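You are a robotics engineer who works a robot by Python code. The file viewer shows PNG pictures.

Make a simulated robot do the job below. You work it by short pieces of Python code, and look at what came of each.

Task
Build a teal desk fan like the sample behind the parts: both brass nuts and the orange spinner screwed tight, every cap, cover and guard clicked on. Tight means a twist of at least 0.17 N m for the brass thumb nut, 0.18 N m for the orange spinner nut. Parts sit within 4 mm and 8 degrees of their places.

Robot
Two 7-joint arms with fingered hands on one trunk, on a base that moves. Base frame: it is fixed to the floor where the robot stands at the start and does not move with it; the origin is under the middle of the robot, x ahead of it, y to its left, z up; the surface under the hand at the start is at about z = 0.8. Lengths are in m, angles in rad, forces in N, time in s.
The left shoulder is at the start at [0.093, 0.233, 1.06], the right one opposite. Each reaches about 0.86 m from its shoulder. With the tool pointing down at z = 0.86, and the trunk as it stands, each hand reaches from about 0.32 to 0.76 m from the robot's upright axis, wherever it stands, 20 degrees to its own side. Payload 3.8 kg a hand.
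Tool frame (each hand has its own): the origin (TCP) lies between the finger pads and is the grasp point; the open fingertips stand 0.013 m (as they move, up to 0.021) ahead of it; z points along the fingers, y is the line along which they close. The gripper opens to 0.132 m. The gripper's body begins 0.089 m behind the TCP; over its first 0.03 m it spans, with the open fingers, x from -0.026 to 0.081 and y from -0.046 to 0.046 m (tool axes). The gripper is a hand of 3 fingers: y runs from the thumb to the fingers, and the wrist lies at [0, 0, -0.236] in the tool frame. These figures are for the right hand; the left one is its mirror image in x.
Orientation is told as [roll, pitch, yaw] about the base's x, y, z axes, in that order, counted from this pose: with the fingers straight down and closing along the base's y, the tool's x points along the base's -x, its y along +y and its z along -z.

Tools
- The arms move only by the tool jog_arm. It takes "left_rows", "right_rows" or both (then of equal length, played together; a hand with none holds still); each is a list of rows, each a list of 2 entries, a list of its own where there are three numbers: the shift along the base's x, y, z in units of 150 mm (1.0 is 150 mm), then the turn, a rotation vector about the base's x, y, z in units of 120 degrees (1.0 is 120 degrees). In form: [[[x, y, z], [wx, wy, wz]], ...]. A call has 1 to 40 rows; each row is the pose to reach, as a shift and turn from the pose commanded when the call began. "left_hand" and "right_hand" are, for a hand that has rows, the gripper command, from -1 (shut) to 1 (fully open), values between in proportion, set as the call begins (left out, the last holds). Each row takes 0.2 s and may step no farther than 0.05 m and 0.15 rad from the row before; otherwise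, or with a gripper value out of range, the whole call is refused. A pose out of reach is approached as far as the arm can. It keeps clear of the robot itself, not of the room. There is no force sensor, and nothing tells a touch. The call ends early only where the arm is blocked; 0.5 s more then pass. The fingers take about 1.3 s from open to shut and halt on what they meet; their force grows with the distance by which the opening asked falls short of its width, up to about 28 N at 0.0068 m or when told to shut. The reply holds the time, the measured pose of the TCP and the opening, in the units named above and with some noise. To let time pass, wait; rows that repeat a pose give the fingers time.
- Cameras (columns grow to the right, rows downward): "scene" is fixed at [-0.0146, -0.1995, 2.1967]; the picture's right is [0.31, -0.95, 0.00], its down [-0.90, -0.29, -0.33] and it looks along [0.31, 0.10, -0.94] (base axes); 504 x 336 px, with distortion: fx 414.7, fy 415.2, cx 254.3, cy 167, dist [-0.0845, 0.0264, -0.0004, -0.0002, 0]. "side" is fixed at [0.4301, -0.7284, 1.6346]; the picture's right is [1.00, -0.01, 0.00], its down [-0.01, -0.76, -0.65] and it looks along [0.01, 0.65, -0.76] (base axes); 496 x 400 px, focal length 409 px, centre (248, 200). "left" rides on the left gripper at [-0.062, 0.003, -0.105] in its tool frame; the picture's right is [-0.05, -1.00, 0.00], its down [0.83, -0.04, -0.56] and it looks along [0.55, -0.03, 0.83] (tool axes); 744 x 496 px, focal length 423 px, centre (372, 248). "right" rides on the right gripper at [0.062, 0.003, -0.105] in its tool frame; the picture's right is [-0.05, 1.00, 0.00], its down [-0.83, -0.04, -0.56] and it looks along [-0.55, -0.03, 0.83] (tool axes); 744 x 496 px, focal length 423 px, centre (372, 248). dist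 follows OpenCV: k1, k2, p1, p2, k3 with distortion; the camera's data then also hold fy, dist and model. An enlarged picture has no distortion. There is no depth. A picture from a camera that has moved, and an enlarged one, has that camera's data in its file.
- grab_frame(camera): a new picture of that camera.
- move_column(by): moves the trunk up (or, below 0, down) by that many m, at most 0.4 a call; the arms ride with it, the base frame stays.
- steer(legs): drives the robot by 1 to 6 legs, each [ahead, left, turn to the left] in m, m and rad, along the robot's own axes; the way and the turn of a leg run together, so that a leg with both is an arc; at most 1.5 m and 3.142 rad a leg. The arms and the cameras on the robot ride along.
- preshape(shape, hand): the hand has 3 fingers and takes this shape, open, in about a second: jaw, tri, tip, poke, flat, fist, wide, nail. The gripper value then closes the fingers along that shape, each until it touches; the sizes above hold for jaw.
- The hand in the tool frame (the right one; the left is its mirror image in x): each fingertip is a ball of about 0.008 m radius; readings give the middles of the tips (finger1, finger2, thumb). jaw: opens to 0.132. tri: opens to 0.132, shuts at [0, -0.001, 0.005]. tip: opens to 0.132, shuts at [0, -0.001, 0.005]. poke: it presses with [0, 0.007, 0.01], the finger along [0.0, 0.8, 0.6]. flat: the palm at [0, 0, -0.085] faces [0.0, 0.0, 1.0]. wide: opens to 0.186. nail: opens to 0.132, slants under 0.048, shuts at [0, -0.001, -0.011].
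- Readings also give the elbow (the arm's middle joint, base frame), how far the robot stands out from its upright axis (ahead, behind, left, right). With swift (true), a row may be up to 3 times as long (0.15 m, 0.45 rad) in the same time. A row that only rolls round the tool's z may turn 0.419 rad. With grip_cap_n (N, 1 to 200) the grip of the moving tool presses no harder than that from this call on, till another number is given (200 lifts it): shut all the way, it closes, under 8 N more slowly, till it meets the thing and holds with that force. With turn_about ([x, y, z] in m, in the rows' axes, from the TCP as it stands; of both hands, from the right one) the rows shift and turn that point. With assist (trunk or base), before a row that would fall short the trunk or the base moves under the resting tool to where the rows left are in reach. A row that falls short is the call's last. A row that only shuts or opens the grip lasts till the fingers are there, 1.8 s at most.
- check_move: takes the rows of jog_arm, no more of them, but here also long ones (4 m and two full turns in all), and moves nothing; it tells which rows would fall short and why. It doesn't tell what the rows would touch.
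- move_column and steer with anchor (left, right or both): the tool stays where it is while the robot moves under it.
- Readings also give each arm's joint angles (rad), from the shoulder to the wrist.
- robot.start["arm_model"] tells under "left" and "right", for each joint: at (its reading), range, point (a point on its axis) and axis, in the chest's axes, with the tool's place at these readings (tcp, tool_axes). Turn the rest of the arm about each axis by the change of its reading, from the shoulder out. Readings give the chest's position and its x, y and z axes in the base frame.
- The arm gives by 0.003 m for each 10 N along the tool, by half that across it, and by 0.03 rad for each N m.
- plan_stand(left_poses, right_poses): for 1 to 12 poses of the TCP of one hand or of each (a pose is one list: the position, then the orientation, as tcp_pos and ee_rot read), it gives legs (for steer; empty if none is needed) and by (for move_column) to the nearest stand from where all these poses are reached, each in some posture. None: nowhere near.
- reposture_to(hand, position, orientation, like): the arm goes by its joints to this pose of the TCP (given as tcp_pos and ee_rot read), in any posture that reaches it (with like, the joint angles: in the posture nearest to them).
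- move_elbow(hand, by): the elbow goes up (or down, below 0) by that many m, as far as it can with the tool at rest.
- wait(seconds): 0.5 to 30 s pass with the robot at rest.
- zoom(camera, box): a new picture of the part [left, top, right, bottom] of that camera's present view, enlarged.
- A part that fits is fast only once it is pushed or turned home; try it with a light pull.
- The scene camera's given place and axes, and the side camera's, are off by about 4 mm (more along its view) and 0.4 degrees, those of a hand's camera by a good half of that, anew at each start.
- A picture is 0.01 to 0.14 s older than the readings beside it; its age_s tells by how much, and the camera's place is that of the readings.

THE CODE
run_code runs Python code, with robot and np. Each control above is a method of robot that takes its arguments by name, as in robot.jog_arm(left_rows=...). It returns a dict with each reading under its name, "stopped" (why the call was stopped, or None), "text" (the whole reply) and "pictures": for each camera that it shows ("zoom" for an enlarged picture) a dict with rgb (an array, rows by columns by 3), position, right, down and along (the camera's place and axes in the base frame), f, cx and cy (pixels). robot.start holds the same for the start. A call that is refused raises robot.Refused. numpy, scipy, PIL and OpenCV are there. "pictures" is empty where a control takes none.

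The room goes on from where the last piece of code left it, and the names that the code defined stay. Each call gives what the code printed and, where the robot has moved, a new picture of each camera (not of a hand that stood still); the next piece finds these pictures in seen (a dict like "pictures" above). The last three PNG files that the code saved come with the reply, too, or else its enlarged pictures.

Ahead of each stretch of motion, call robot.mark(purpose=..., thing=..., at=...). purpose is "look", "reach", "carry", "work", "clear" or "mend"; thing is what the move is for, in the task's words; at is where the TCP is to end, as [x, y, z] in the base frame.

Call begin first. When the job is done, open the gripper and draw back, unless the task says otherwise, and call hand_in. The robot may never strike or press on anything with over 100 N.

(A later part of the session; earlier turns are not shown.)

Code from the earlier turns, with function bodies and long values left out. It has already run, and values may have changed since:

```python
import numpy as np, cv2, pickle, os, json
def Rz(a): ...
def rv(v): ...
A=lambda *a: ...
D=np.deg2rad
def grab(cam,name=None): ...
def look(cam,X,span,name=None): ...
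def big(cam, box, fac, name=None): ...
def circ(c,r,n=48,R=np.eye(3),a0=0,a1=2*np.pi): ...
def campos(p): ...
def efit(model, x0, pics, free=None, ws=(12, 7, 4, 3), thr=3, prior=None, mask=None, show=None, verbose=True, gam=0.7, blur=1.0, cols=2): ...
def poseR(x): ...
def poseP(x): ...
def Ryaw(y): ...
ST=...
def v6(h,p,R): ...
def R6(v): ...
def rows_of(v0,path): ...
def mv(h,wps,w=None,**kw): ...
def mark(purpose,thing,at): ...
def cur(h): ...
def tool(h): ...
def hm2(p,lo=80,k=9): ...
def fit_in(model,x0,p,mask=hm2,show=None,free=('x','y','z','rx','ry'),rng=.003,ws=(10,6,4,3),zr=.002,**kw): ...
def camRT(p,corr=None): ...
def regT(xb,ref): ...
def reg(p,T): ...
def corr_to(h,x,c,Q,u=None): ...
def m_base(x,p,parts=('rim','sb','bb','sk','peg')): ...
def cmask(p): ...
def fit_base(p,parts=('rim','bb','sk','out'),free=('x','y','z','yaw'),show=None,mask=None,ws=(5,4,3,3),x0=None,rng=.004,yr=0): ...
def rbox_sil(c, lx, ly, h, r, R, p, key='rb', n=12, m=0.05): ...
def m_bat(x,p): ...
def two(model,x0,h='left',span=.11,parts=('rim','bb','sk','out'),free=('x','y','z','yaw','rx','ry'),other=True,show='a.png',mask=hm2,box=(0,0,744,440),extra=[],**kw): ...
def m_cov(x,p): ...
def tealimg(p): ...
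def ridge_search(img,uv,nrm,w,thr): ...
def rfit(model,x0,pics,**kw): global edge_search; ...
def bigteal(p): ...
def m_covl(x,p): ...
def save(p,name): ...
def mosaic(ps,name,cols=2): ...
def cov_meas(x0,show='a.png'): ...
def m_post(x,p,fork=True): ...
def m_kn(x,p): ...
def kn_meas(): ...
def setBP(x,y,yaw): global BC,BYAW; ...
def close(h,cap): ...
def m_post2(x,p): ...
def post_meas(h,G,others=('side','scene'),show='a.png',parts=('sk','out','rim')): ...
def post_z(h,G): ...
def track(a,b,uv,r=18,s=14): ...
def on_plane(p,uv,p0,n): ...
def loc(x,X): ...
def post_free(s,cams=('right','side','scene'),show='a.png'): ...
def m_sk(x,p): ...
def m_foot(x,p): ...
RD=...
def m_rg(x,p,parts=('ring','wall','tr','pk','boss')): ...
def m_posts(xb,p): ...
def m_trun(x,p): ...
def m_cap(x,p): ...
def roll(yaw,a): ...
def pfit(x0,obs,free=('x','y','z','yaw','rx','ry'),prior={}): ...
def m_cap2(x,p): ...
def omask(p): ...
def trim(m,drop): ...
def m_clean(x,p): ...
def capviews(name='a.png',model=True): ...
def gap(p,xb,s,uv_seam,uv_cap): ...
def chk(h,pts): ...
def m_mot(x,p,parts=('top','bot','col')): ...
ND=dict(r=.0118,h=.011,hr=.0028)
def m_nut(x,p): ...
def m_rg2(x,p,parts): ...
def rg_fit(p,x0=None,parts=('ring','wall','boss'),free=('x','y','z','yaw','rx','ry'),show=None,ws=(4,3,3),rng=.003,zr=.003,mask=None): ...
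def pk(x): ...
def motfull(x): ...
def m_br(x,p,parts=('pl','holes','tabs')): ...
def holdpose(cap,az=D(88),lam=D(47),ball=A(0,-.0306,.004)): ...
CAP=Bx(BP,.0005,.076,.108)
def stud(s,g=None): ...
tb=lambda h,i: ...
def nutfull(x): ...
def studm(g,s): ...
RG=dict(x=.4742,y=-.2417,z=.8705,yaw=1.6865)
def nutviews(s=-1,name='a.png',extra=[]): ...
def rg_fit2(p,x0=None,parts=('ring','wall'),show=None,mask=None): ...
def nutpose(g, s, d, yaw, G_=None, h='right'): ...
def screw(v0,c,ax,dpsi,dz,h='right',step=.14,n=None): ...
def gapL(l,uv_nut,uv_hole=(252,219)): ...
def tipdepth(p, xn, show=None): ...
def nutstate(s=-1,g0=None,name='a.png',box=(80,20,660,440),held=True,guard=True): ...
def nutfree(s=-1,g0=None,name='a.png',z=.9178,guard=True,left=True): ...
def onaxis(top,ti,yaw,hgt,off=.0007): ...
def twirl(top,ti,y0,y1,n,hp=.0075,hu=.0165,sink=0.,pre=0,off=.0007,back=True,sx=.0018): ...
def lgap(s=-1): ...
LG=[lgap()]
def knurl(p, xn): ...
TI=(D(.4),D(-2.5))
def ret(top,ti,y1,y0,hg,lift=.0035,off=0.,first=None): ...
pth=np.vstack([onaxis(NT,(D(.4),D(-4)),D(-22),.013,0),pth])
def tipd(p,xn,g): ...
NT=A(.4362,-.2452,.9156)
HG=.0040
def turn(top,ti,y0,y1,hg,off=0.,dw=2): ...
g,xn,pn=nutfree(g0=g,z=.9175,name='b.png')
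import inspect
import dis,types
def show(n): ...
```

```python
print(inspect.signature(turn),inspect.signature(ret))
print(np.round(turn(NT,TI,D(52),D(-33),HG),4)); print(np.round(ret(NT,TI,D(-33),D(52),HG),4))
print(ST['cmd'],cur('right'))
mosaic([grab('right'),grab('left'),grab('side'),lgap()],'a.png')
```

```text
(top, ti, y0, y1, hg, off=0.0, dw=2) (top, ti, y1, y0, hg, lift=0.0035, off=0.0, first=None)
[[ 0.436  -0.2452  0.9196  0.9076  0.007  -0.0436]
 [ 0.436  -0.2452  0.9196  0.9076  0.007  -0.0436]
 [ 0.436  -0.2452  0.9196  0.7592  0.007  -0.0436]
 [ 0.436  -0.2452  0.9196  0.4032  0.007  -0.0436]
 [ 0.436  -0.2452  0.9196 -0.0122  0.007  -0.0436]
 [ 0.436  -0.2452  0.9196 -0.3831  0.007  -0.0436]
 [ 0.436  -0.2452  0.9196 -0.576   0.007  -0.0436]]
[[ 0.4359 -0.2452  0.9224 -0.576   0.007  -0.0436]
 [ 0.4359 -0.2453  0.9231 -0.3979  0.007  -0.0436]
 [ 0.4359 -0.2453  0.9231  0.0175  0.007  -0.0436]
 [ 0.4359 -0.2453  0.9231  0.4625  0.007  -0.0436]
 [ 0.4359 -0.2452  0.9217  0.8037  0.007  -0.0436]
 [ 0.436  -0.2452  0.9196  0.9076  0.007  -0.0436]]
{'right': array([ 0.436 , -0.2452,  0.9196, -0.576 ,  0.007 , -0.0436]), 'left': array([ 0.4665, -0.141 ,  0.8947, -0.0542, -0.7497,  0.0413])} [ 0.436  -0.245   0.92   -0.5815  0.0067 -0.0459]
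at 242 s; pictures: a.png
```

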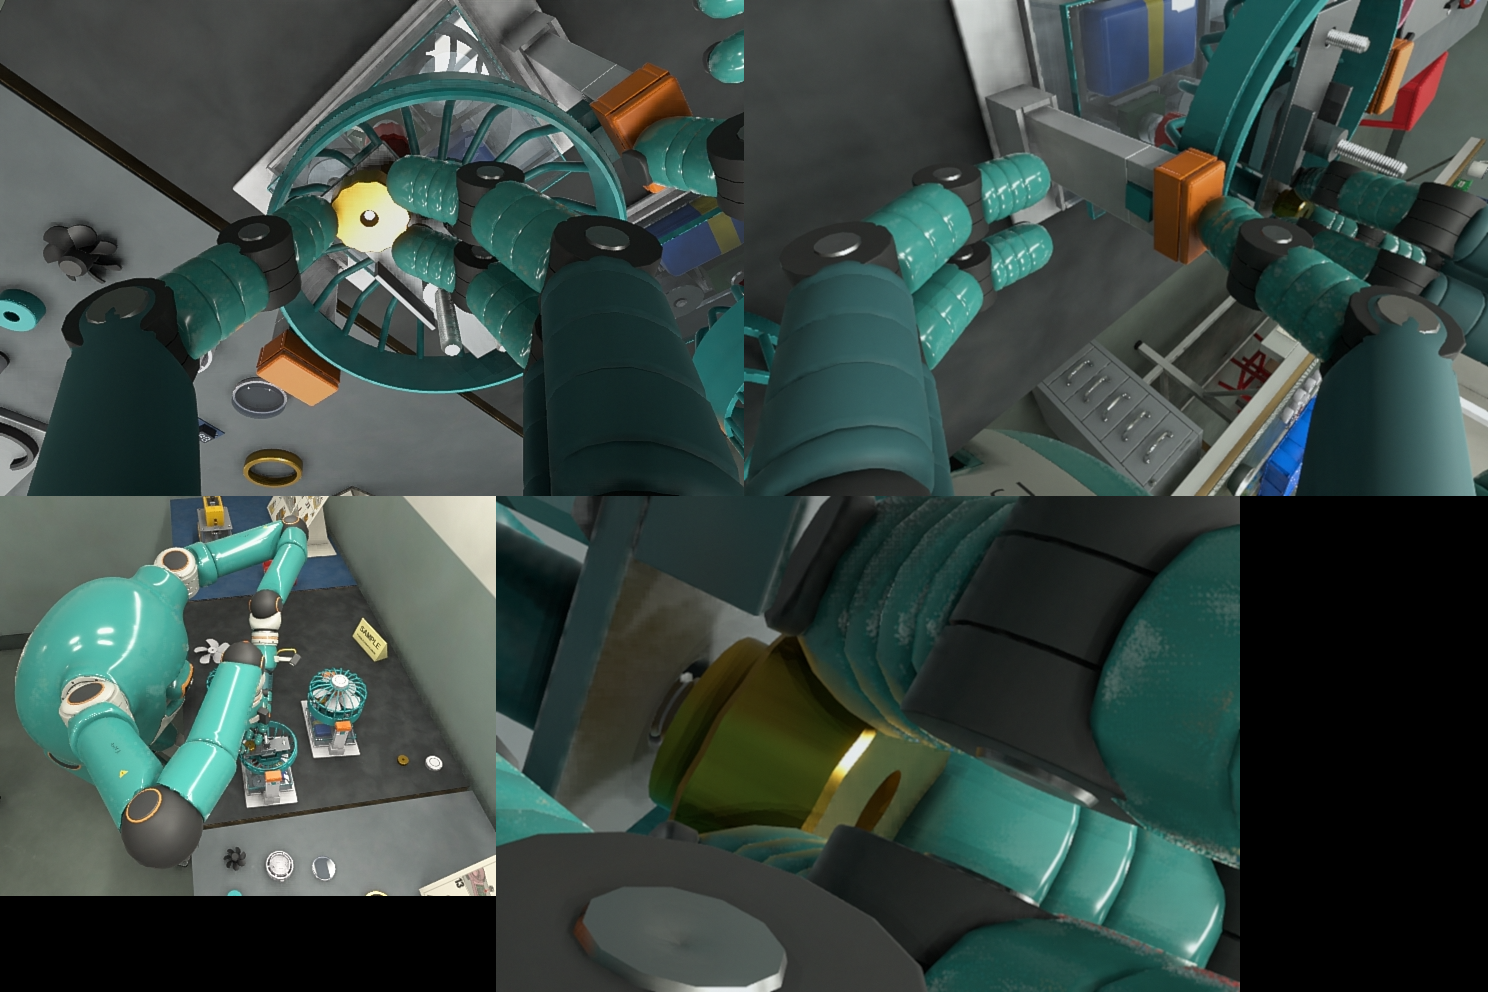

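```python
def meas_nut(top,ti):
    x0=dict(rx=ti[0],ry=ti[1],yaw=0); c=top-rv([ti[0],ti[1],0])[:,2]*ND['h']; x0.update(x=c[0],y=c[1],z=c[2])
    pn=look('right',top,.045)
    xn=fit_in(m_nut,x0,[pn],free=['x','y','z'],ws=(6,4,3),mask=hm2,prior=dict(z=.001),zr=0,rng=.002,verbose=False)
    t=poseP(xn)+rv([ti[0],ti[1],0])[:,2]*ND['h']
    try: kn=knurl(pn,xn)
    except Exception as e: kn=None
    print('  nut top',np.round(t,4),'tipd',tipd(pn,xn,x0),'knurl',kn); return pn,xn
pn0,xn0=meas_nut(NT,TI); ims=[pn0]; lg=[lgap()]
mark('work','brass thumb nut (screw it down)',NT+A(0,0,HG))
for k in range(2):
    NT=NT-A(0,0,.0003)
    mv('right',ret(NT,TI,D(-33),D(52),HG),.0245,swift=True)
    mv('right',turn(NT,TI,D(52),D(-33),HG),.011,grip_cap_n=14,contact='right')
    pn,xn=meas_nut(NT,TI); ims.append(pn); lg.append(lgap())
mosaic(ims+lg,'a.png',3)
```

```text
nut top [ 0.4353 -0.2445  0.9165] tipd (np.float64(-2.22), np.float64(1.53)) knurl (np.float64(3.8), np.float64(0.21), 122)
t 243.1 right p [ 0.4361 -0.245   0.9192] yaw 51.89 tilt [ 0.37 -2.58] | meas-cmd mm [ 0.2  0.4 -0.2] deg [-0.2  -0.05 -0.15] | w 0.0261 tips [[0.0124, 0.0193, 0.0035], [-0.0122, 0.0189, 0.0045], [-0.0003, -0.0202, 0.0027]] q [2.217, 1.335, -1.253, 2.4, 1.92, -1.531, -1.105]
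t 245.0 right p [ 0.4359 -0.2445  0.9201] yaw -33.14 tilt [ 0.54 -2.87] | meas-cmd mm [-0.2  0.7  0.8] deg [-0.14  0.14 -0.37] | w 0.0192 tips [[0.012, 0.0137, 0.0035], [-0.0121, 0.0162, 0.0049], [0.0001, -0.018, 0.003]] q [2.347, 1.36, -1.391, 2.403, 1.944, -1.464, 0.351]
  nut top [ 0.4375 -0.245   0.917 ] tipd (np.float64(-2.15), np.float64(1.49)) knurl (np.float64(12.9), np.float64(0.17), 126)
t 246.7 right p [ 0.4356 -0.2452  0.9195] yaw 51.95 tilt [ 0.41 -2.62] | meas-cmd mm [-0.8 -0.   0.8] deg [-0.08  0.02 -0.21] | w 0.0236 tips [[0.012, 0.0171, 0.0038], [-0.0125, 0.0204, 0.0055], [0.0007, -0.0197, 0.0027]] q [2.208, 1.337, -1.246, 2.402, 1.918, -1.531, -1.108]
t 248.6 right p [ 0.4356 -0.2454  0.9186] yaw -33.19 tilt [ 0.54 -2.48] | meas-cmd mm [-0.5 -0.2 -0.4] deg [-0.19  0.14  0.02] | w 0.0185 tips [[0.0122, 0.0138, 0.0051], [-0.0119, 0.0147, 0.0042], [0.0, -0.0177, 0.0023]] q [2.337, 1.358, -1.393, 2.4, 1.941, -1.463, 0.346]
  nut top [ 0.4353 -0.2444  0.9167] tipd (np.float64(-1.9), np.float64(1.47)) knurl (np.float64(6.2), np.float64(0.19), 125)
scaled a.png 0.806
at 249 s; pictures: scene, side, a.png
```

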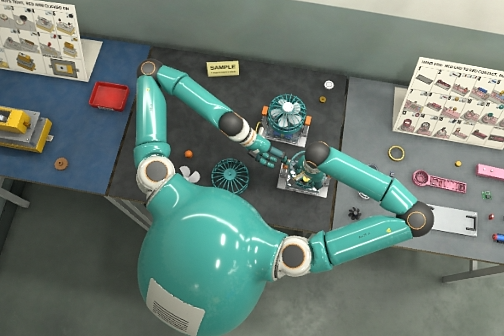

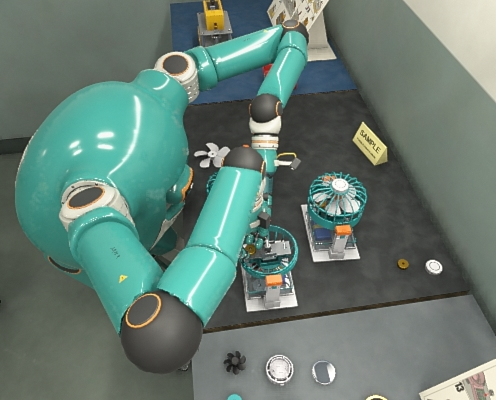

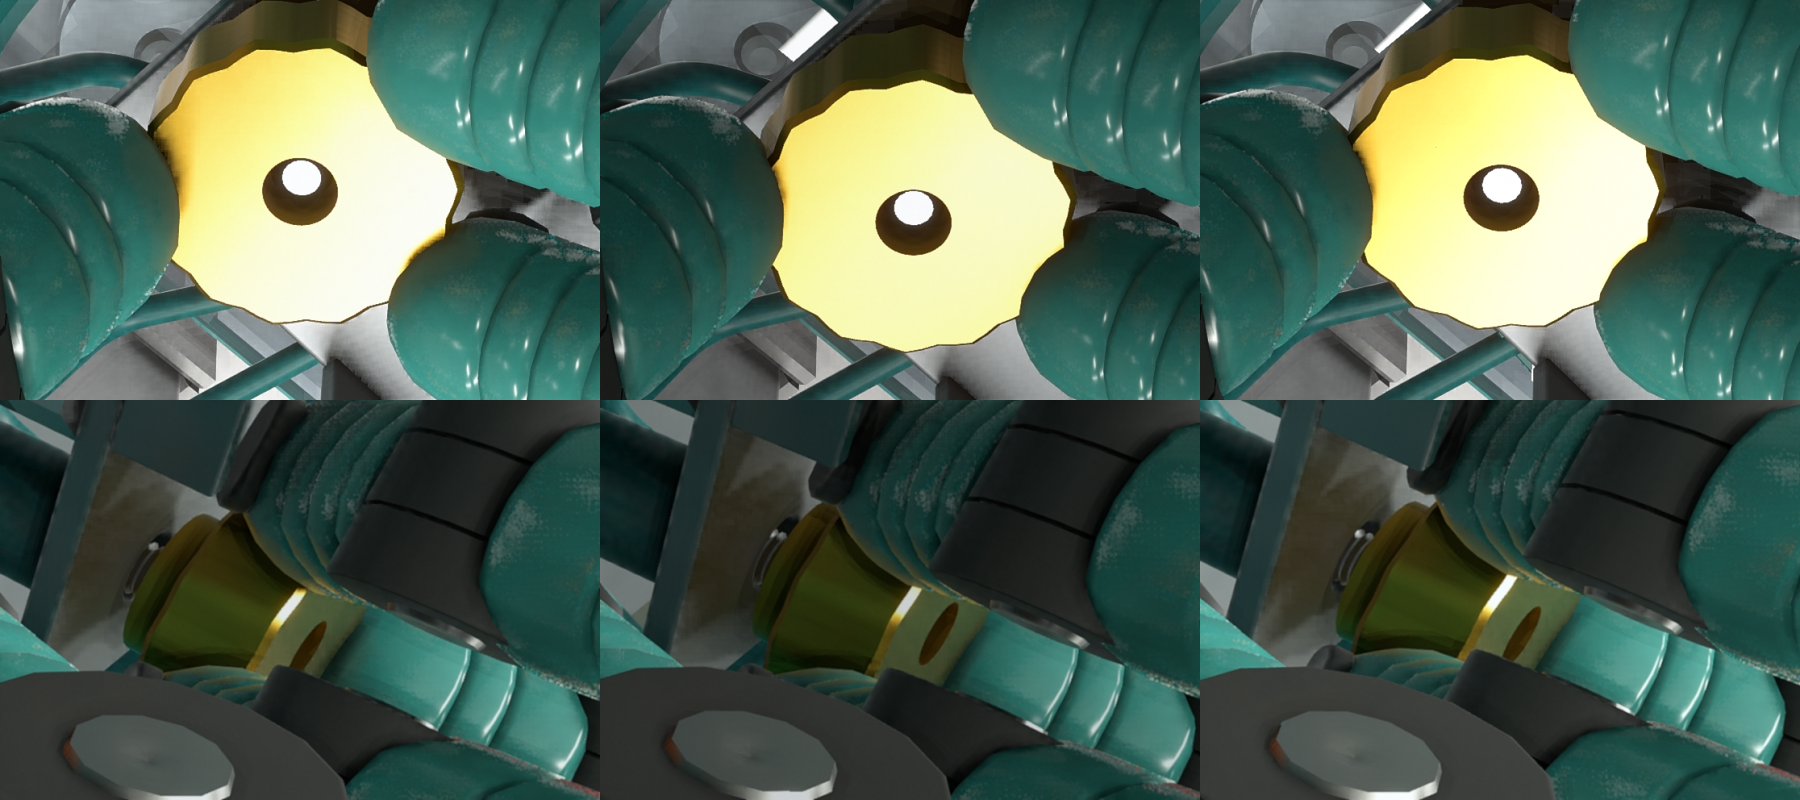

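```python
def strokes(n,y0,y1,cap=14,dz=.00018,wo=.0245,name='a.png',s=-1):
    global NT
    ims=[];lg=[]
    for k in range(n):
        ya=ST['cmd']['right'][3]; NT=NT-A(0,0,dz)
        mv('right',ret(NT,TI,ya,D(y0),HG),wo,swift=True)
        mv('right',turn(NT,TI,D(y0),D(y1),HG),.011,grip_cap_n=cap,contact='right')
        pn,xn=meas_nut(NT,TI); ims.append(pn); lg.append(lgap(s))
    mosaic([ims[0],ims[len(ims)//2],ims[-1],lg[0],lg[len(lg)//2],lg[-1]],name,3); return ims,lg
ims,lg=strokes(5,50,-33)
```

```text
t 250.3 right p [ 0.436  -0.2452  0.919 ] yaw 50.22 tilt [ 0.62 -2.34] | meas-cmd mm [-0.1  0.1  0.4] deg [0.39 0.39 0.28] | w 0.0252 tips [[0.0118, 0.0195, 0.0052], [-0.0119, 0.0202, 0.0047], [0.0, -0.0205, 0.0041]] q [2.213, 1.34, -1.25, 2.395, 1.927, -1.527, -1.091]
t 252.2 right p [ 0.4359 -0.2449  0.9181] yaw -33.32 tilt [ 0.4  -2.44] | meas-cmd mm [-0.1  0.3 -0.7] deg [-0.32 -0.    0.06] | w 0.0182 tips [[0.0125, 0.0151, 0.004], [-0.011, 0.0161, 0.0055], [0.0, -0.0164, 0.004]] q [2.327, 1.354, -1.381, 2.402, 1.939, -1.47, 0.354]
  nut top [ 0.4365 -0.2436  0.9171] tipd (np.float64(-1.78), np.float64(1.47)) knurl (np.float64(2.9), np.float64(0.18), 124)
t 253.7 right p [ 0.436  -0.2452  0.9187] yaw 50.03 tilt [ 0.43 -2.53] | meas-cmd mm [-0.  -0.   0.1] deg [ 0.05  0.05 -0.06] | w 0.025 tips [[0.0119, 0.0165, 0.0039], [-0.0116, 0.0182, 0.005], [-0.0001, -0.0203, 0.0027]] q [2.217, 1.339, -1.253, 2.4, 1.918, -1.529, -1.077]
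t 255.9 right p [ 0.4358 -0.2453  0.9184] yaw -33.26 tilt [ 0.65 -2.67] | meas-cmd mm [-0.2 -0.1 -0.2] deg [-0.26  0.25 -0.17] | w 0.0204 tips [[0.0122, 0.0137, 0.0046], [-0.0118, 0.0148, 0.0035], [-0.0009, -0.0187, 0.0025]] q [2.325, 1.358, -1.379, 2.402, 1.936, -1.466, 0.351]
  nut top [ 0.4357 -0.245   0.917 ] tipd (np.float64(-1.64), np.float64(1.48)) knurl (np.float64(1.3), np.float64(0.22), 130)
t 257.7 right p [ 0.4362 -0.2456  0.9182] yaw 50.03 tilt [ 0.21 -2.52] | meas-cmd mm [ 0.3 -0.6 -0.4] deg [ 0.05 -0.35 -0.03] | w 0.0256 tips [[0.0112, 0.0187, 0.0041], [-0.0123, 0.0193, 0.0045], [-0.0002, -0.0196, 0.003]] q [2.231, 1.335, -1.255, 2.398, 1.927, -1.536, -1.075]
t 259.5 right p [ 0.4354 -0.2448  0.9178] yaw -33.27 tilt [ 0.73 -2.37] | meas-cmd mm [-0.6  0.4 -0.7] deg [-0.27  0.33  0.13] | w 0.0198 tips [[0.0113, 0.0143, 0.0047], [-0.012, 0.0155, 0.0044], [0.0004, -0.0196, 0.0034]] q [2.316, 1.356, -1.377, 2.403, 1.936, -1.466, 0.351]
  nut top [ 0.4356 -0.2444  0.9157] tipd (np.float64(-1.43), np.float64(1.48)) knurl (np.float64(25.6), np.float64(0.24), 140)
t 261.2 right p [ 0.4359 -0.2451  0.9178] yaw 50.05 tilt [ 0.37 -2.63] | meas-cmd mm [-0.3  0.1 -0.8] deg [ 0.09 -0.05 -0.24] | w 0.0238 tips [[0.0126, 0.0161, 0.0041], [-0.0116, 0.0177, 0.0047], [-0.0002, -0.021, 0.0031]] q [2.197, 1.333, -1.236, 2.403, 1.913, -1.536, -1.07]
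t 263.1 right p [ 0.4355 -0.2452  0.9189] yaw -33.38 tilt [ 0.8  -2.73] | meas-cmd mm [-0.5  0.1  0.6] deg [-0.38  0.4  -0.23] | w 0.019 tips [[0.0124, 0.013, 0.0049], [-0.0113, 0.0152, 0.006], [-0.0001, -0.0176, 0.0024]] q [2.332, 1.361, -1.379, 2.402, 1.941, -1.466, 0.351]
  nut top [ 0.4367 -0.2459  0.915 ] tipd (np.float64(-1.32), np.float64(1.51)) knurl (np.float64(22.3), np.float64(0.27), 128)
t 264.9 right p [ 0.436  -0.2451  0.9188] yaw 49.90 tilt [ 0.45 -2.31] | meas-cmd mm [-0.   0.3  1.2] deg [-0.18  0.1   0.33] | w 0.0253 tips [[0.0126, 0.0203, 0.0053], [-0.0115, 0.0202, 0.0051], [0.0002, -0.021, 0.0043]] q [2.22, 1.337, -1.248, 2.391, 1.932, -1.536, -1.079]
t 266.8 right p [ 0.436  -0.2451  0.9161] yaw -33.22 tilt [ 0.57 -2.53] | meas-cmd mm [-0.   0.2 -2. ] deg [-0.22  0.17 -0.03] | w 0.0188 tips [[0.0124, 0.0149, 0.0046], [-0.012, 0.0151, 0.0049], [-0.0004, -0.0182, 0.0035]] q [2.32, 1.356, -1.375, 2.403, 1.934, -1.468, 0.354]
  nut top [ 0.4349 -0.2437  0.915 ] tipd (np.float64(-1.06), np.float64(1.46)) knurl (np.float64(18.9), np.float64(0.24), 135)
scaled a.png 0.806
at 267 s; pictures: scene, side, a.png
```

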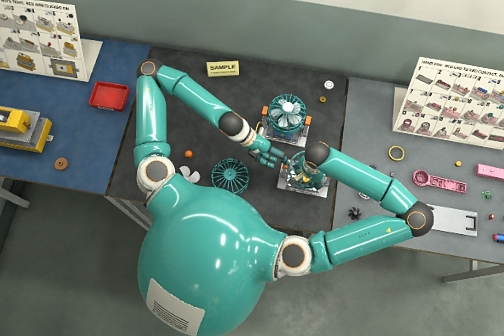

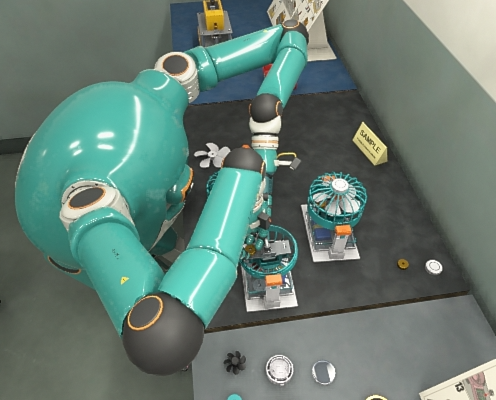

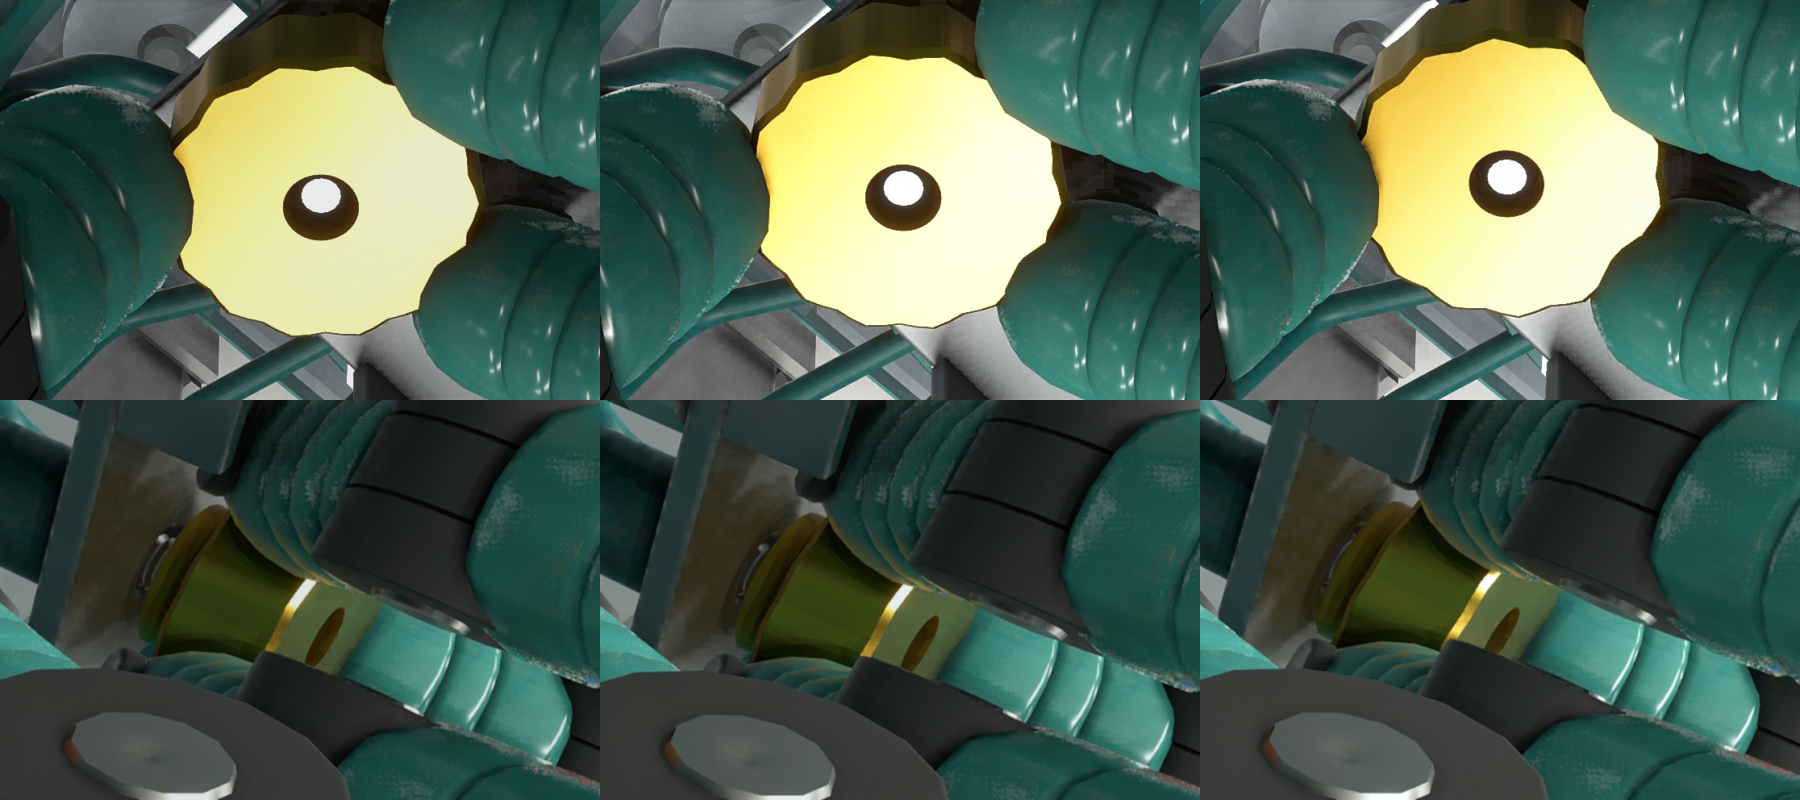

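```python
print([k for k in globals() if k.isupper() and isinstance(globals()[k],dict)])
for k in ['RD','KD','BRD','MD']:
    if k in globals(): print(k,globals()[k])
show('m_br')
pr=big('right',[80,20,660,440],2.0); sh=[]; g=rg_fit2(pr,x0=dict(RG,rx=TI[0],ry=TI[1]),show=sh); print(g)
save(pr,'a.png'); save(look('left',stud(-1)+A(0.01,0,-.002),.09),'b.png')
```

```text
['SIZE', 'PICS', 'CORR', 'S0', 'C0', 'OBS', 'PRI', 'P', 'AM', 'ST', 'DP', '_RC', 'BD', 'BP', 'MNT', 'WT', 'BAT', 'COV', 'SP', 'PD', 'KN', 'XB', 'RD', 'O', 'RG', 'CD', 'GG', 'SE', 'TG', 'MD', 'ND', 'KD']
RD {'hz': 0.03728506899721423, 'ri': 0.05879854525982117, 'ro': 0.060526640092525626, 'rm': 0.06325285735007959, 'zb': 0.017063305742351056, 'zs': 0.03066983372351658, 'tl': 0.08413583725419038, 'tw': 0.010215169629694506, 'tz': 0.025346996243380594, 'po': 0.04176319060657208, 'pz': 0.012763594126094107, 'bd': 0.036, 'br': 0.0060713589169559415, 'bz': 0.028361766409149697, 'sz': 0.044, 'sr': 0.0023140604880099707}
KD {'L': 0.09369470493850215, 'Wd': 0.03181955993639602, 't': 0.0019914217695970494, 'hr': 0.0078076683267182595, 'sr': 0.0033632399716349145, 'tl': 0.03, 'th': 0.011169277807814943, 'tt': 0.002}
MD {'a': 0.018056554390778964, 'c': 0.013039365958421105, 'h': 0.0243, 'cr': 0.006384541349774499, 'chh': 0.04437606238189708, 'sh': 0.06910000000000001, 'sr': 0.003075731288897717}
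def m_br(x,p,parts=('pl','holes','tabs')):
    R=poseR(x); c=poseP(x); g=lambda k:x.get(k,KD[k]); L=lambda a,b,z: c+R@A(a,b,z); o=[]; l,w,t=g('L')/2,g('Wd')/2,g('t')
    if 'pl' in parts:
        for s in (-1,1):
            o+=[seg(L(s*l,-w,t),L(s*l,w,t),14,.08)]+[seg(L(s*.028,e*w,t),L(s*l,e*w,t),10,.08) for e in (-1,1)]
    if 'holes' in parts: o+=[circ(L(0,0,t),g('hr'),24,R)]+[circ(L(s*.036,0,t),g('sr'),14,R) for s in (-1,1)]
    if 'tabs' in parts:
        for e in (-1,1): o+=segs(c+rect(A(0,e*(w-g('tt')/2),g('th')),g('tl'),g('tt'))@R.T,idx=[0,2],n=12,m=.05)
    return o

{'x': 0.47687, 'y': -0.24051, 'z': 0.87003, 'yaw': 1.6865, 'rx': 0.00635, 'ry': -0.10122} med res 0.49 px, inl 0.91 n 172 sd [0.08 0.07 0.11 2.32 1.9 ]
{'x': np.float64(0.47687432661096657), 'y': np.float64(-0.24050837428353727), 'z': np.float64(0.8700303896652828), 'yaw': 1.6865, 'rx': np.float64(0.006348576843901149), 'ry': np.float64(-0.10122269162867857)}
at 267 s; pictures: a.png, b.png
```

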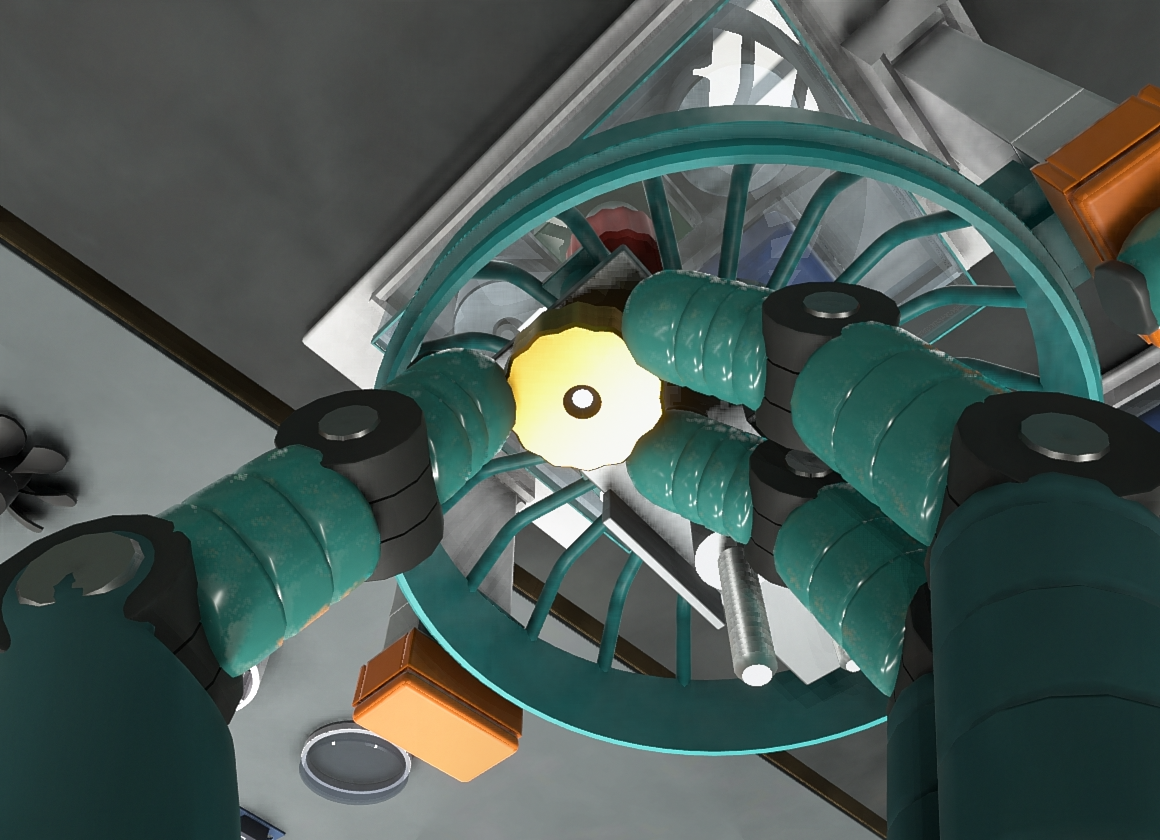

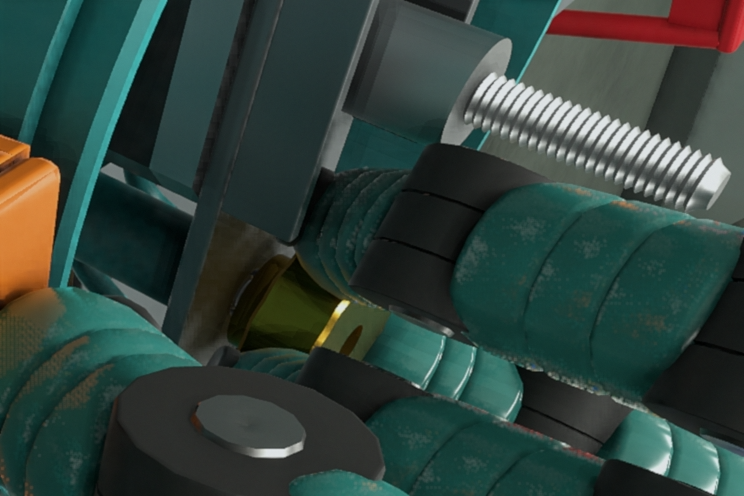

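```python
def gframe(g,s=-1):
    # origin: stud axis at ring-top height; u: outward, w: up, v = w x u
    R=poseR(g); u=R@A(0,-s,0); w=R[:,2]; v=np.cross(w,u); o=stud(s,g)-w*(RD['sz']-RD['hz']); return o,np.stack([u,v,w],1)
def gtilt(a,g0=None):
    g=dict(g0 or RG); R0=Rz(g['yaw']); ax=R0[:,0]; piv=poseP(g)+A(0,0,RD['tz']); Q=rv(ax*D(a)); c=piv+Q@(poseP(g)-piv); r=ax*D(a)
    return dict(x=c[0],y=c[1],z=c[2],yaw=g['yaw'],rx=r[0],ry=r[1])
o,F=gframe(g); tp,R=tool('right')
tips=np.array([[0.0122,0.0145,0.0047],[-0.012,0.015,0.0047],[0,-0.0182,0.003]])
print('now',np.round((tp+tips@R.T-o)@F*1000,1))
print('stud B now',stud(-1,g),'at -4.2',stud(-1,gtilt(-4.2)),gtilt(-4.2))
def clr(v,g,s=-1,tips=tips):
    o,F=gframe(g,s); P_=(v[:3]+tips@R6(v).T-o)@F*1000; out=[]
    for p in P_:
        q=A(np.clip(p[0],-51,-21),np.sign(p[1])*np.clip(abs(p[1]),13.9,15.9),min(p[2],3.1)); dt=np.linalg.norm(p-q)-8
        rr=np.hypot(p[0]+36,p[1]); dr=np.hypot(max(58.8-rr,0),p[2])-8
        out.append((dt,dr,p[2]))
    return np.array(out)
for gt in (-4.2,-5.8):
  for ti,dz in (((0.4,-2.5),0),((0.7,-6),0),((0.7,-6),.001),((1,-8),0)):
    gg=gtilt(gt); top=NT+A(0,0,dz); C=np.array([clr(onaxis(top,(D(ti[0]),D(ti[1])),D(y),HG,0),gg) for y in np.arange(-33,51,3)])
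    print(gt,ti,dz,'tab',C[:,:,0].min(0).round(1),'ring',C[:,:,1].min(0).round(1),'h',C[:,:,2].min(0).round(1),C[:,:,2].max(0).round(1))
print(NT)
```

```text
now [[  0.6 -18.9   8.2]
 [-18.3  -3.8   7. ]
 [ 12.1  14.   10.2]]
stud B now [ 0.4369 -0.2449  0.9102] at -4.2 [ 0.4378 -0.2457  0.9118] {'x': np.float64(0.47664395624693695), 'y': np.float64(-0.2411856902887257), 'z': np.float64(0.8705680699357032), 'yaw': 1.6865, 'rx': np.float64(0.008462610720031008), 'ry': np.float64(-0.07281370410052464)}
-4.2 (0.4, -2.5) 0 tab [15.4  0.3  4.3] ring [1.3 9.8 5.2] h [8.4 7.9 9.7] [ 9.   8.5 10.4]
-4.2 (0.7, -6) 0 tab [15.4  0.9  4.8] ring [0.2 9.8 4.6] h [7.8 8.4 9.7] [ 8.4  9.  10.5]
-4.2 (0.7, -6) 0.001 tab [15.6  1.6  5.3] ring [ 1.2 10.4  5.5] h [ 8.8  9.4 10.7] [ 9.4 10.  11.5]
-4.2 (1, -8) 0 tab [15.4  1.3  5. ] ring [-0.4  9.8  4.3] h [7.1 8.4 9.3] [ 8.4  9.7 10.9]
-5.8 (0.4, -2.5) 0 tab [15.1  0.3  4.2] ring [ 3.  10.8  6.7] h [ 9.5  8.4 10.4] [10.5  9.5 11.8]
-5.8 (0.7, -6) 0 tab [15.1  1.   4.7] ring [ 1.9 10.8  6.1] h [ 9.4  9.4 11.1] [ 9.4  9.5 11.2]
-5.8 (0.7, -6) 0.001 tab [15.3  1.6  5.3] ring [ 2.9 11.4  6.9] h [10.4 10.4 12.1] [10.4 10.5 12.2]
-5.8 (1, -8) 0 tab [15.1  1.4  5. ] ring [ 1.3 10.8  5.7] h [ 8.7  9.4 10.7] [ 9.5 10.2 11.6]
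[ 0.4362 -0.2452  0.9141]
at 267 s; pictures: none, as the robot has not moved
```

```python
TIPS=A(0.0122,0.0148,0.0047),A(-0.012,0.0148,0.0047),A(0,-0.0185,0.003); TIPS=np.array(TIPS)
def gripose(g,s,psi,hs,up=0.):
    # tool pose with its yaw psi round the stud's axis and the three balls at the heights hs (mm) over the ring's top
    Q=rv([g['rx'],g['ry'],0]); o,F=gframe(g,s); R0=Ryaw(psi)
    M=np.c_[np.ones(3),TIPS[:,1],-TIPS[:,0]]; c=np.linalg.solve(M,-np.array(hs)/1000-TIPS[:,2])   # z_t + c0 + a*y - b*x = -h
    R=Q@R0@rv([c[1],c[2],0]); cen=A(0,0,.0042); hc=-c[0]-.0042
    v=v6('right',o+Q[:,2]*(hc+up)-R@cen,R); v[3]+=2*np.pi*np.round((psi-v[3])/(2*np.pi)); return v
GB=gtilt(-4.2); GB['x']-=.0007; GB['y']+=.0005
HS=(8.0,9.5,7.3)
for y in (-33,-12,20,46):
    v=gripose(GB,-1,D(y),HS); print(np.round(v[:3],4),np.degrees(v[3:]).round(1),clr(v,GB,tips=TIPS).round(1).tolist())
def turn2(g,s,y0,y1,hs,dw=2,st=.40):
    n=int(np.ceil(abs(y1-y0)/st))+1; w=np.r_[.45,np.ones(n-2),.55] if n>2 else np.ones(n); f=np.cumsum(w)/w.sum()
    return np.array([gripose(g,s,y0,hs)]*dw+[gripose(g,s,y0+(y1-y0)*k,hs) for k in f])
def ret2(g,s,y1,y0,hs,lift=.0035):
    fr=A(.0,.12,.40,.70,.93,1.); dz=A(.8,1,1,1,.6,0)*lift
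    return np.array([gripose(g,s,y1+(y0-y1)*f,hs,z) for f,z in zip(fr,dz)])
T_=turn2(GB,-1,D(46),D(-33),HS); print(np.round(T_,4))
print(robot.check_move(right_rows=rows_of(ST['cmd']['right'],T_[::-1]))['text'][:300])
```

```text
[ 0.4363 -0.2454  0.9171] [-32.9   3.1 -10.1] [[13.8, 11.8, 8.0], [4.3, 34.1, 9.5], [25.1, 3.5, 7.3]]
[ 0.4364 -0.2456  0.9171] [-11.9   5.1  -8.8] [[20.3, 6.7, 8.0], [0.9, 29.6, 9.5], [19.3, 7.2, 7.3]]
[ 0.4366 -0.2457  0.9171] [20.2  6.8 -5.6] [[28.7, 2.1, 8.0], [6.3, 19.9, 9.5], [9.4, 15.5, 7.3]]
[ 0.4368 -0.2457  0.9171] [46.2  6.8 -2.7] [[33.4, 0.9, 8.0], [14.3, 12.4, 9.5], [2.2, 23.5, 7.3]]
[[ 0.4368 -0.2457  0.9171  0.807   0.1189 -0.0474]
 [ 0.4368 -0.2457  0.9171  0.807   0.1189 -0.0474]
 [ 0.4367 -0.2457  0.9171  0.6519  0.1215 -0.0647]
 [ 0.4366 -0.2457  0.9171  0.3069  0.1176 -0.1034]
 [ 0.4364 -0.2456  0.9171 -0.0386  0.1008 -0.1385]
 [ 0.4363 -0.2455  0.9171 -0.3844  0.0731 -0.1659]
 [ 0.4363 -0.2454  0.9171 -0.5747  0.0543 -0.1764]]
every row is in reach
right fingertips at the last pose, as now bent (base frame): [[0.418, -0.244, 0.911], [0.435, -0.226, 0.913], [0.45, -0.258, 0.911]]
at 267 s; pictures: scene, side
```

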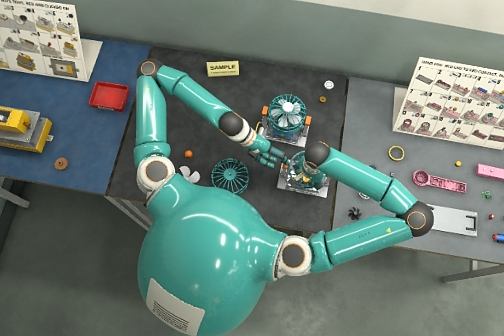

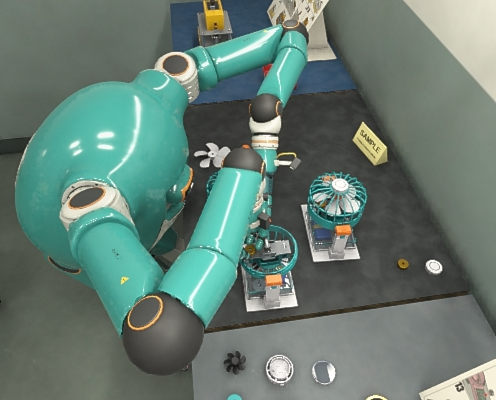

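```python
def strokes2(n,g,s,y0,y1,hs,cap=14,wo=.0245,name='a.png',lift=.0035):
    ims=[];lg=[]
    for k in range(n):
        ya=ST['cmd']['right'][3]
        mv('right',ret2(g,s,ya,D(y0),hs,lift),wo,swift=True)
        mv('right',turn2(g,s,D(y0),D(y1),hs),.011,grip_cap_n=cap,contact='right',swift=True)
        o,F=gframe(g,s); pn,xn=meas_nut(o+F[:,2]*.007,(g['rx'],g['ry'])); ims.append(pn); lg.append(lgap(s))
    i=sorted(set([0,len(ims)//2,len(ims)-1])); mosaic([ims[k] for k in i]+[lg[k] for k in i],name,len(i)); return ims,lg
HS=(8.2,9.3,7.6)
ims,lg=strokes2(2,GB,-1,47,-33,HS)
pr=big('right',[80,20,660,440],1.3); g=rg_fit2(pr,x0=GB); print(np.degrees([g['rx'],g['ry']]))
```

```text
t 268.5 right p [ 0.4368 -0.2462  0.9175] yaw 47.13 tilt [ 5.81 -2.39] | meas-cmd mm [ 0.1 -1.   0.5] deg [-0.13  0.12 -0.09] | w 0.0243 tips [[0.0127, 0.0171, 0.0043], [-0.0122, 0.019, 0.0051], [-0.0001, -0.0212, 0.0049]] q [2.21, 1.426, -1.262, 2.402, 1.955, -1.442, -1.115]
t 270.4 right p [ 0.4353 -0.2451  0.9167] yaw -33.33 tilt [ 3.23 -9.07] | meas-cmd mm [-1.   0.3 -0.5] deg [-0.41  0.04 -0.04] | w 0.0192 tips [[0.0122, 0.0151, 0.0045], [-0.0127, 0.0157, 0.0049], [0.0003, -0.0164, 0.0039]] q [2.321, 1.431, -1.356, 2.499, 1.852, -1.393, 0.393]
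  nut top [ 0.4371 -0.2442  0.9149] tipd (np.float64(-0.98), np.float64(1.49)) knurl (np.float64(18.4), np.float64(0.27), 123)
t 272.0 right p [ 0.4369 -0.2452  0.9172] yaw 47.08 tilt [ 5.71 -2.31] | meas-cmd mm [ 0.2  0.7 -0.1] deg [-0.21 -0.05  0.06] | w 0.0242 tips [[0.012, 0.0174, 0.0035], [-0.0116, 0.0189, 0.0043], [0.0002, -0.0184, 0.0032]] q [2.173, 1.41, -1.248, 2.403, 1.934, -1.443, -1.101]
t 273.8 right p [ 0.436  -0.2445  0.9162] yaw -32.85 tilt [ 3.35 -9.2 ] | meas-cmd mm [-0.3  0.9 -1. ] deg [ 0.07  0.15 -0.17] | w 0.0208 tips [[0.0122, 0.0141, 0.0043], [-0.0117, 0.0155, 0.0045], [0.0005, -0.0179, 0.0029]] q [2.292, 1.429, -1.34, 2.503, 1.838, -1.393, 0.386]
  nut top [ 0.4368 -0.2437  0.9147] tipd (np.float64(-0.81), np.float64(1.48)) knurl (np.float64(21.9), np.float64(0.25), 126)
{'x': 0.47675, 'y': -0.23995, 'z': 0.87034, 'yaw': 1.6865, 'rx': 0.00368, 'ry': -0.06585} med res 0.36 px, inl 0.90 n 171 sd [0.12 0.08 0.12 2.61 1.99]
[ 0.211  -3.7729]
at 274 s; pictures: scene, right, side, a.png
```

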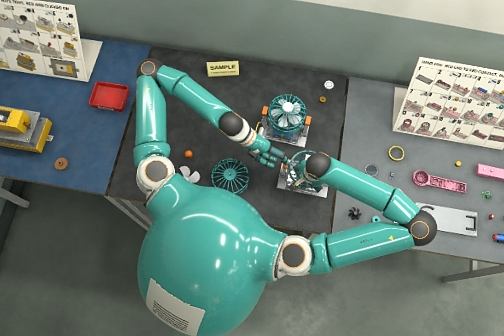

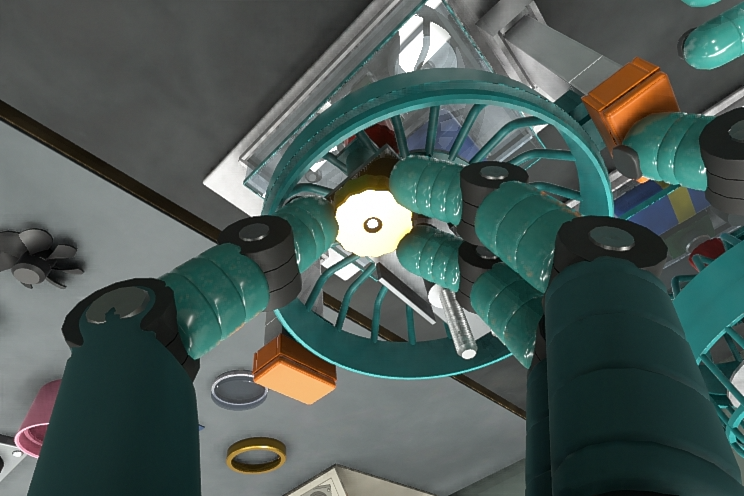

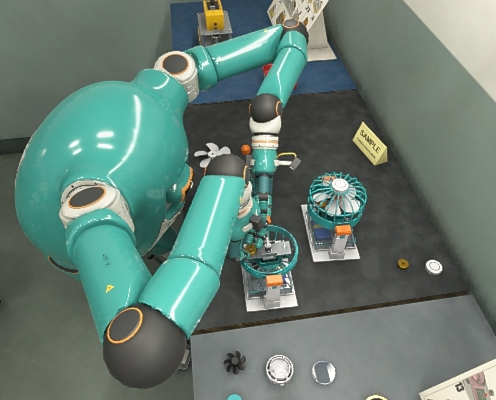

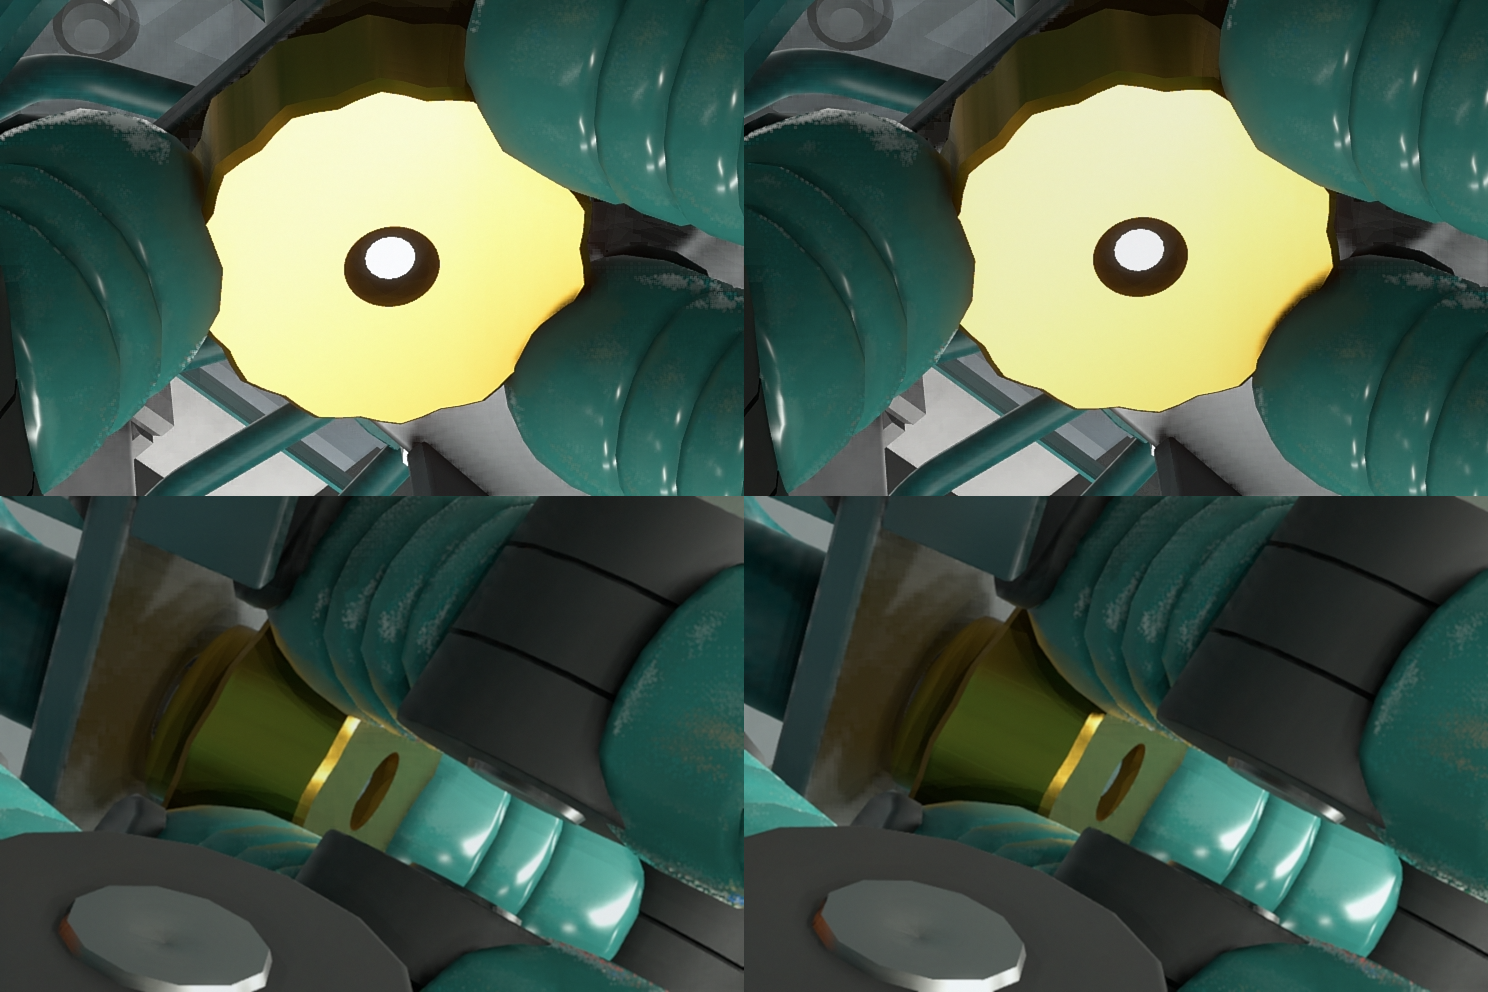

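```python
HS=(8.1,9.1,7.6)
ims,lg=strokes2(3,GB,-1,47,-33,HS)
```

```text
t 275.5 right p [ 0.4368 -0.246   0.9169] yaw 47.28 tilt [ 5.37 -2.33] | meas-cmd mm [-0.1 -0.8 -0.5] deg [ 0.16 -0.03  0.08] | w 0.0225 tips [[0.0123, 0.0162, 0.0041], [-0.0119, 0.0175, 0.0056], [-0.0007, -0.0184, 0.0033]] q [2.208, 1.415, -1.26, 2.4, 1.951, -1.449, -1.11]
t 277.5 right p [ 0.4366 -0.2455  0.9163] yaw -33.07 tilt [ 3.16 -8.75] | meas-cmd mm [ 0.3 -0.1 -0.8] deg [-0.14  0.06 -0.06] | w 0.0195 tips [[0.0118, 0.0151, 0.0044], [-0.0114, 0.0154, 0.0045], [-0.0002, -0.0171, 0.0028]] q [2.29, 1.424, -1.332, 2.496, 1.848, -1.405, 0.389]
  nut top [ 0.4381 -0.2445  0.914 ] tipd (np.float64(-0.63), np.float64(1.49)) knurl (np.float64(20.0), np.float64(0.26), 118)
t 279.1 right p [ 0.4368 -0.2455  0.9167] yaw 47.16 tilt [ 5.32 -2.35] | meas-cmd mm [-0.   0.2 -0.8] deg [-0.04 -0.13  0.04] | w 0.0241 tips [[0.0118, 0.0165, 0.0032], [-0.0116, 0.0185, 0.0052], [0.0003, -0.0192, 0.0027]] q [2.187, 1.408, -1.251, 2.402, 1.939, -1.45, -1.101]
t 281.0 right p [ 0.4367 -0.2456  0.9172] yaw -33.00 tilt [ 2.97 -8.77] | meas-cmd mm [ 0.3 -0.1  0.1] deg [-0.08 -0.13 -0.08] | w 0.0187 tips [[0.0118, 0.0145, 0.004], [-0.0122, 0.0154, 0.0055], [0.0, -0.0167, 0.003]] q [2.32, 1.426, -1.353, 2.492, 1.861, -1.401, 0.384]
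  nut top [ 0.439  -0.2465  0.9123] tipd (np.float64(-6.42), np.float64(1.46)) knurl (np.float64(13.2), np.float64(0.08), 102)
t 282.7 right p [ 0.4368 -0.2455  0.9175] yaw 47.23 tilt [ 5.41 -2.46] | meas-cmd mm [-0.1  0.3  0.7] deg [ 0.08  0.04 -0.16] | w 0.0246 tips [[0.0116, 0.0167, 0.0047], [-0.0123, 0.0203, 0.0049], [-0.0005, -0.0198, 0.0029]] q [2.187, 1.412, -1.243, 2.403, 1.943, -1.452, -1.101]
t 284.8 right p [ 0.4356 -0.2461  0.9176] yaw -33.11 tilt [ 3.08 -8.87] | meas-cmd mm [-0.7 -0.6  0.5] deg [-0.18 -0.02 -0.18] | w 0.0198 tips [[0.0123, 0.0152, 0.0037], [-0.0118, 0.0145, 0.0041], [-0.0004, -0.0175, 0.0027]] q [2.281, 1.424, -1.319, 2.492, 1.847, -1.41, 0.387]
  nut top [ 0.437  -0.2453  0.9143] tipd (np.float64(-0.28), np.float64(1.49)) knurl (np.float64(18.9), np.float64(0.23), 110)
scaled a.png 0.806
at 285 s; pictures: scene, side, a.png
```

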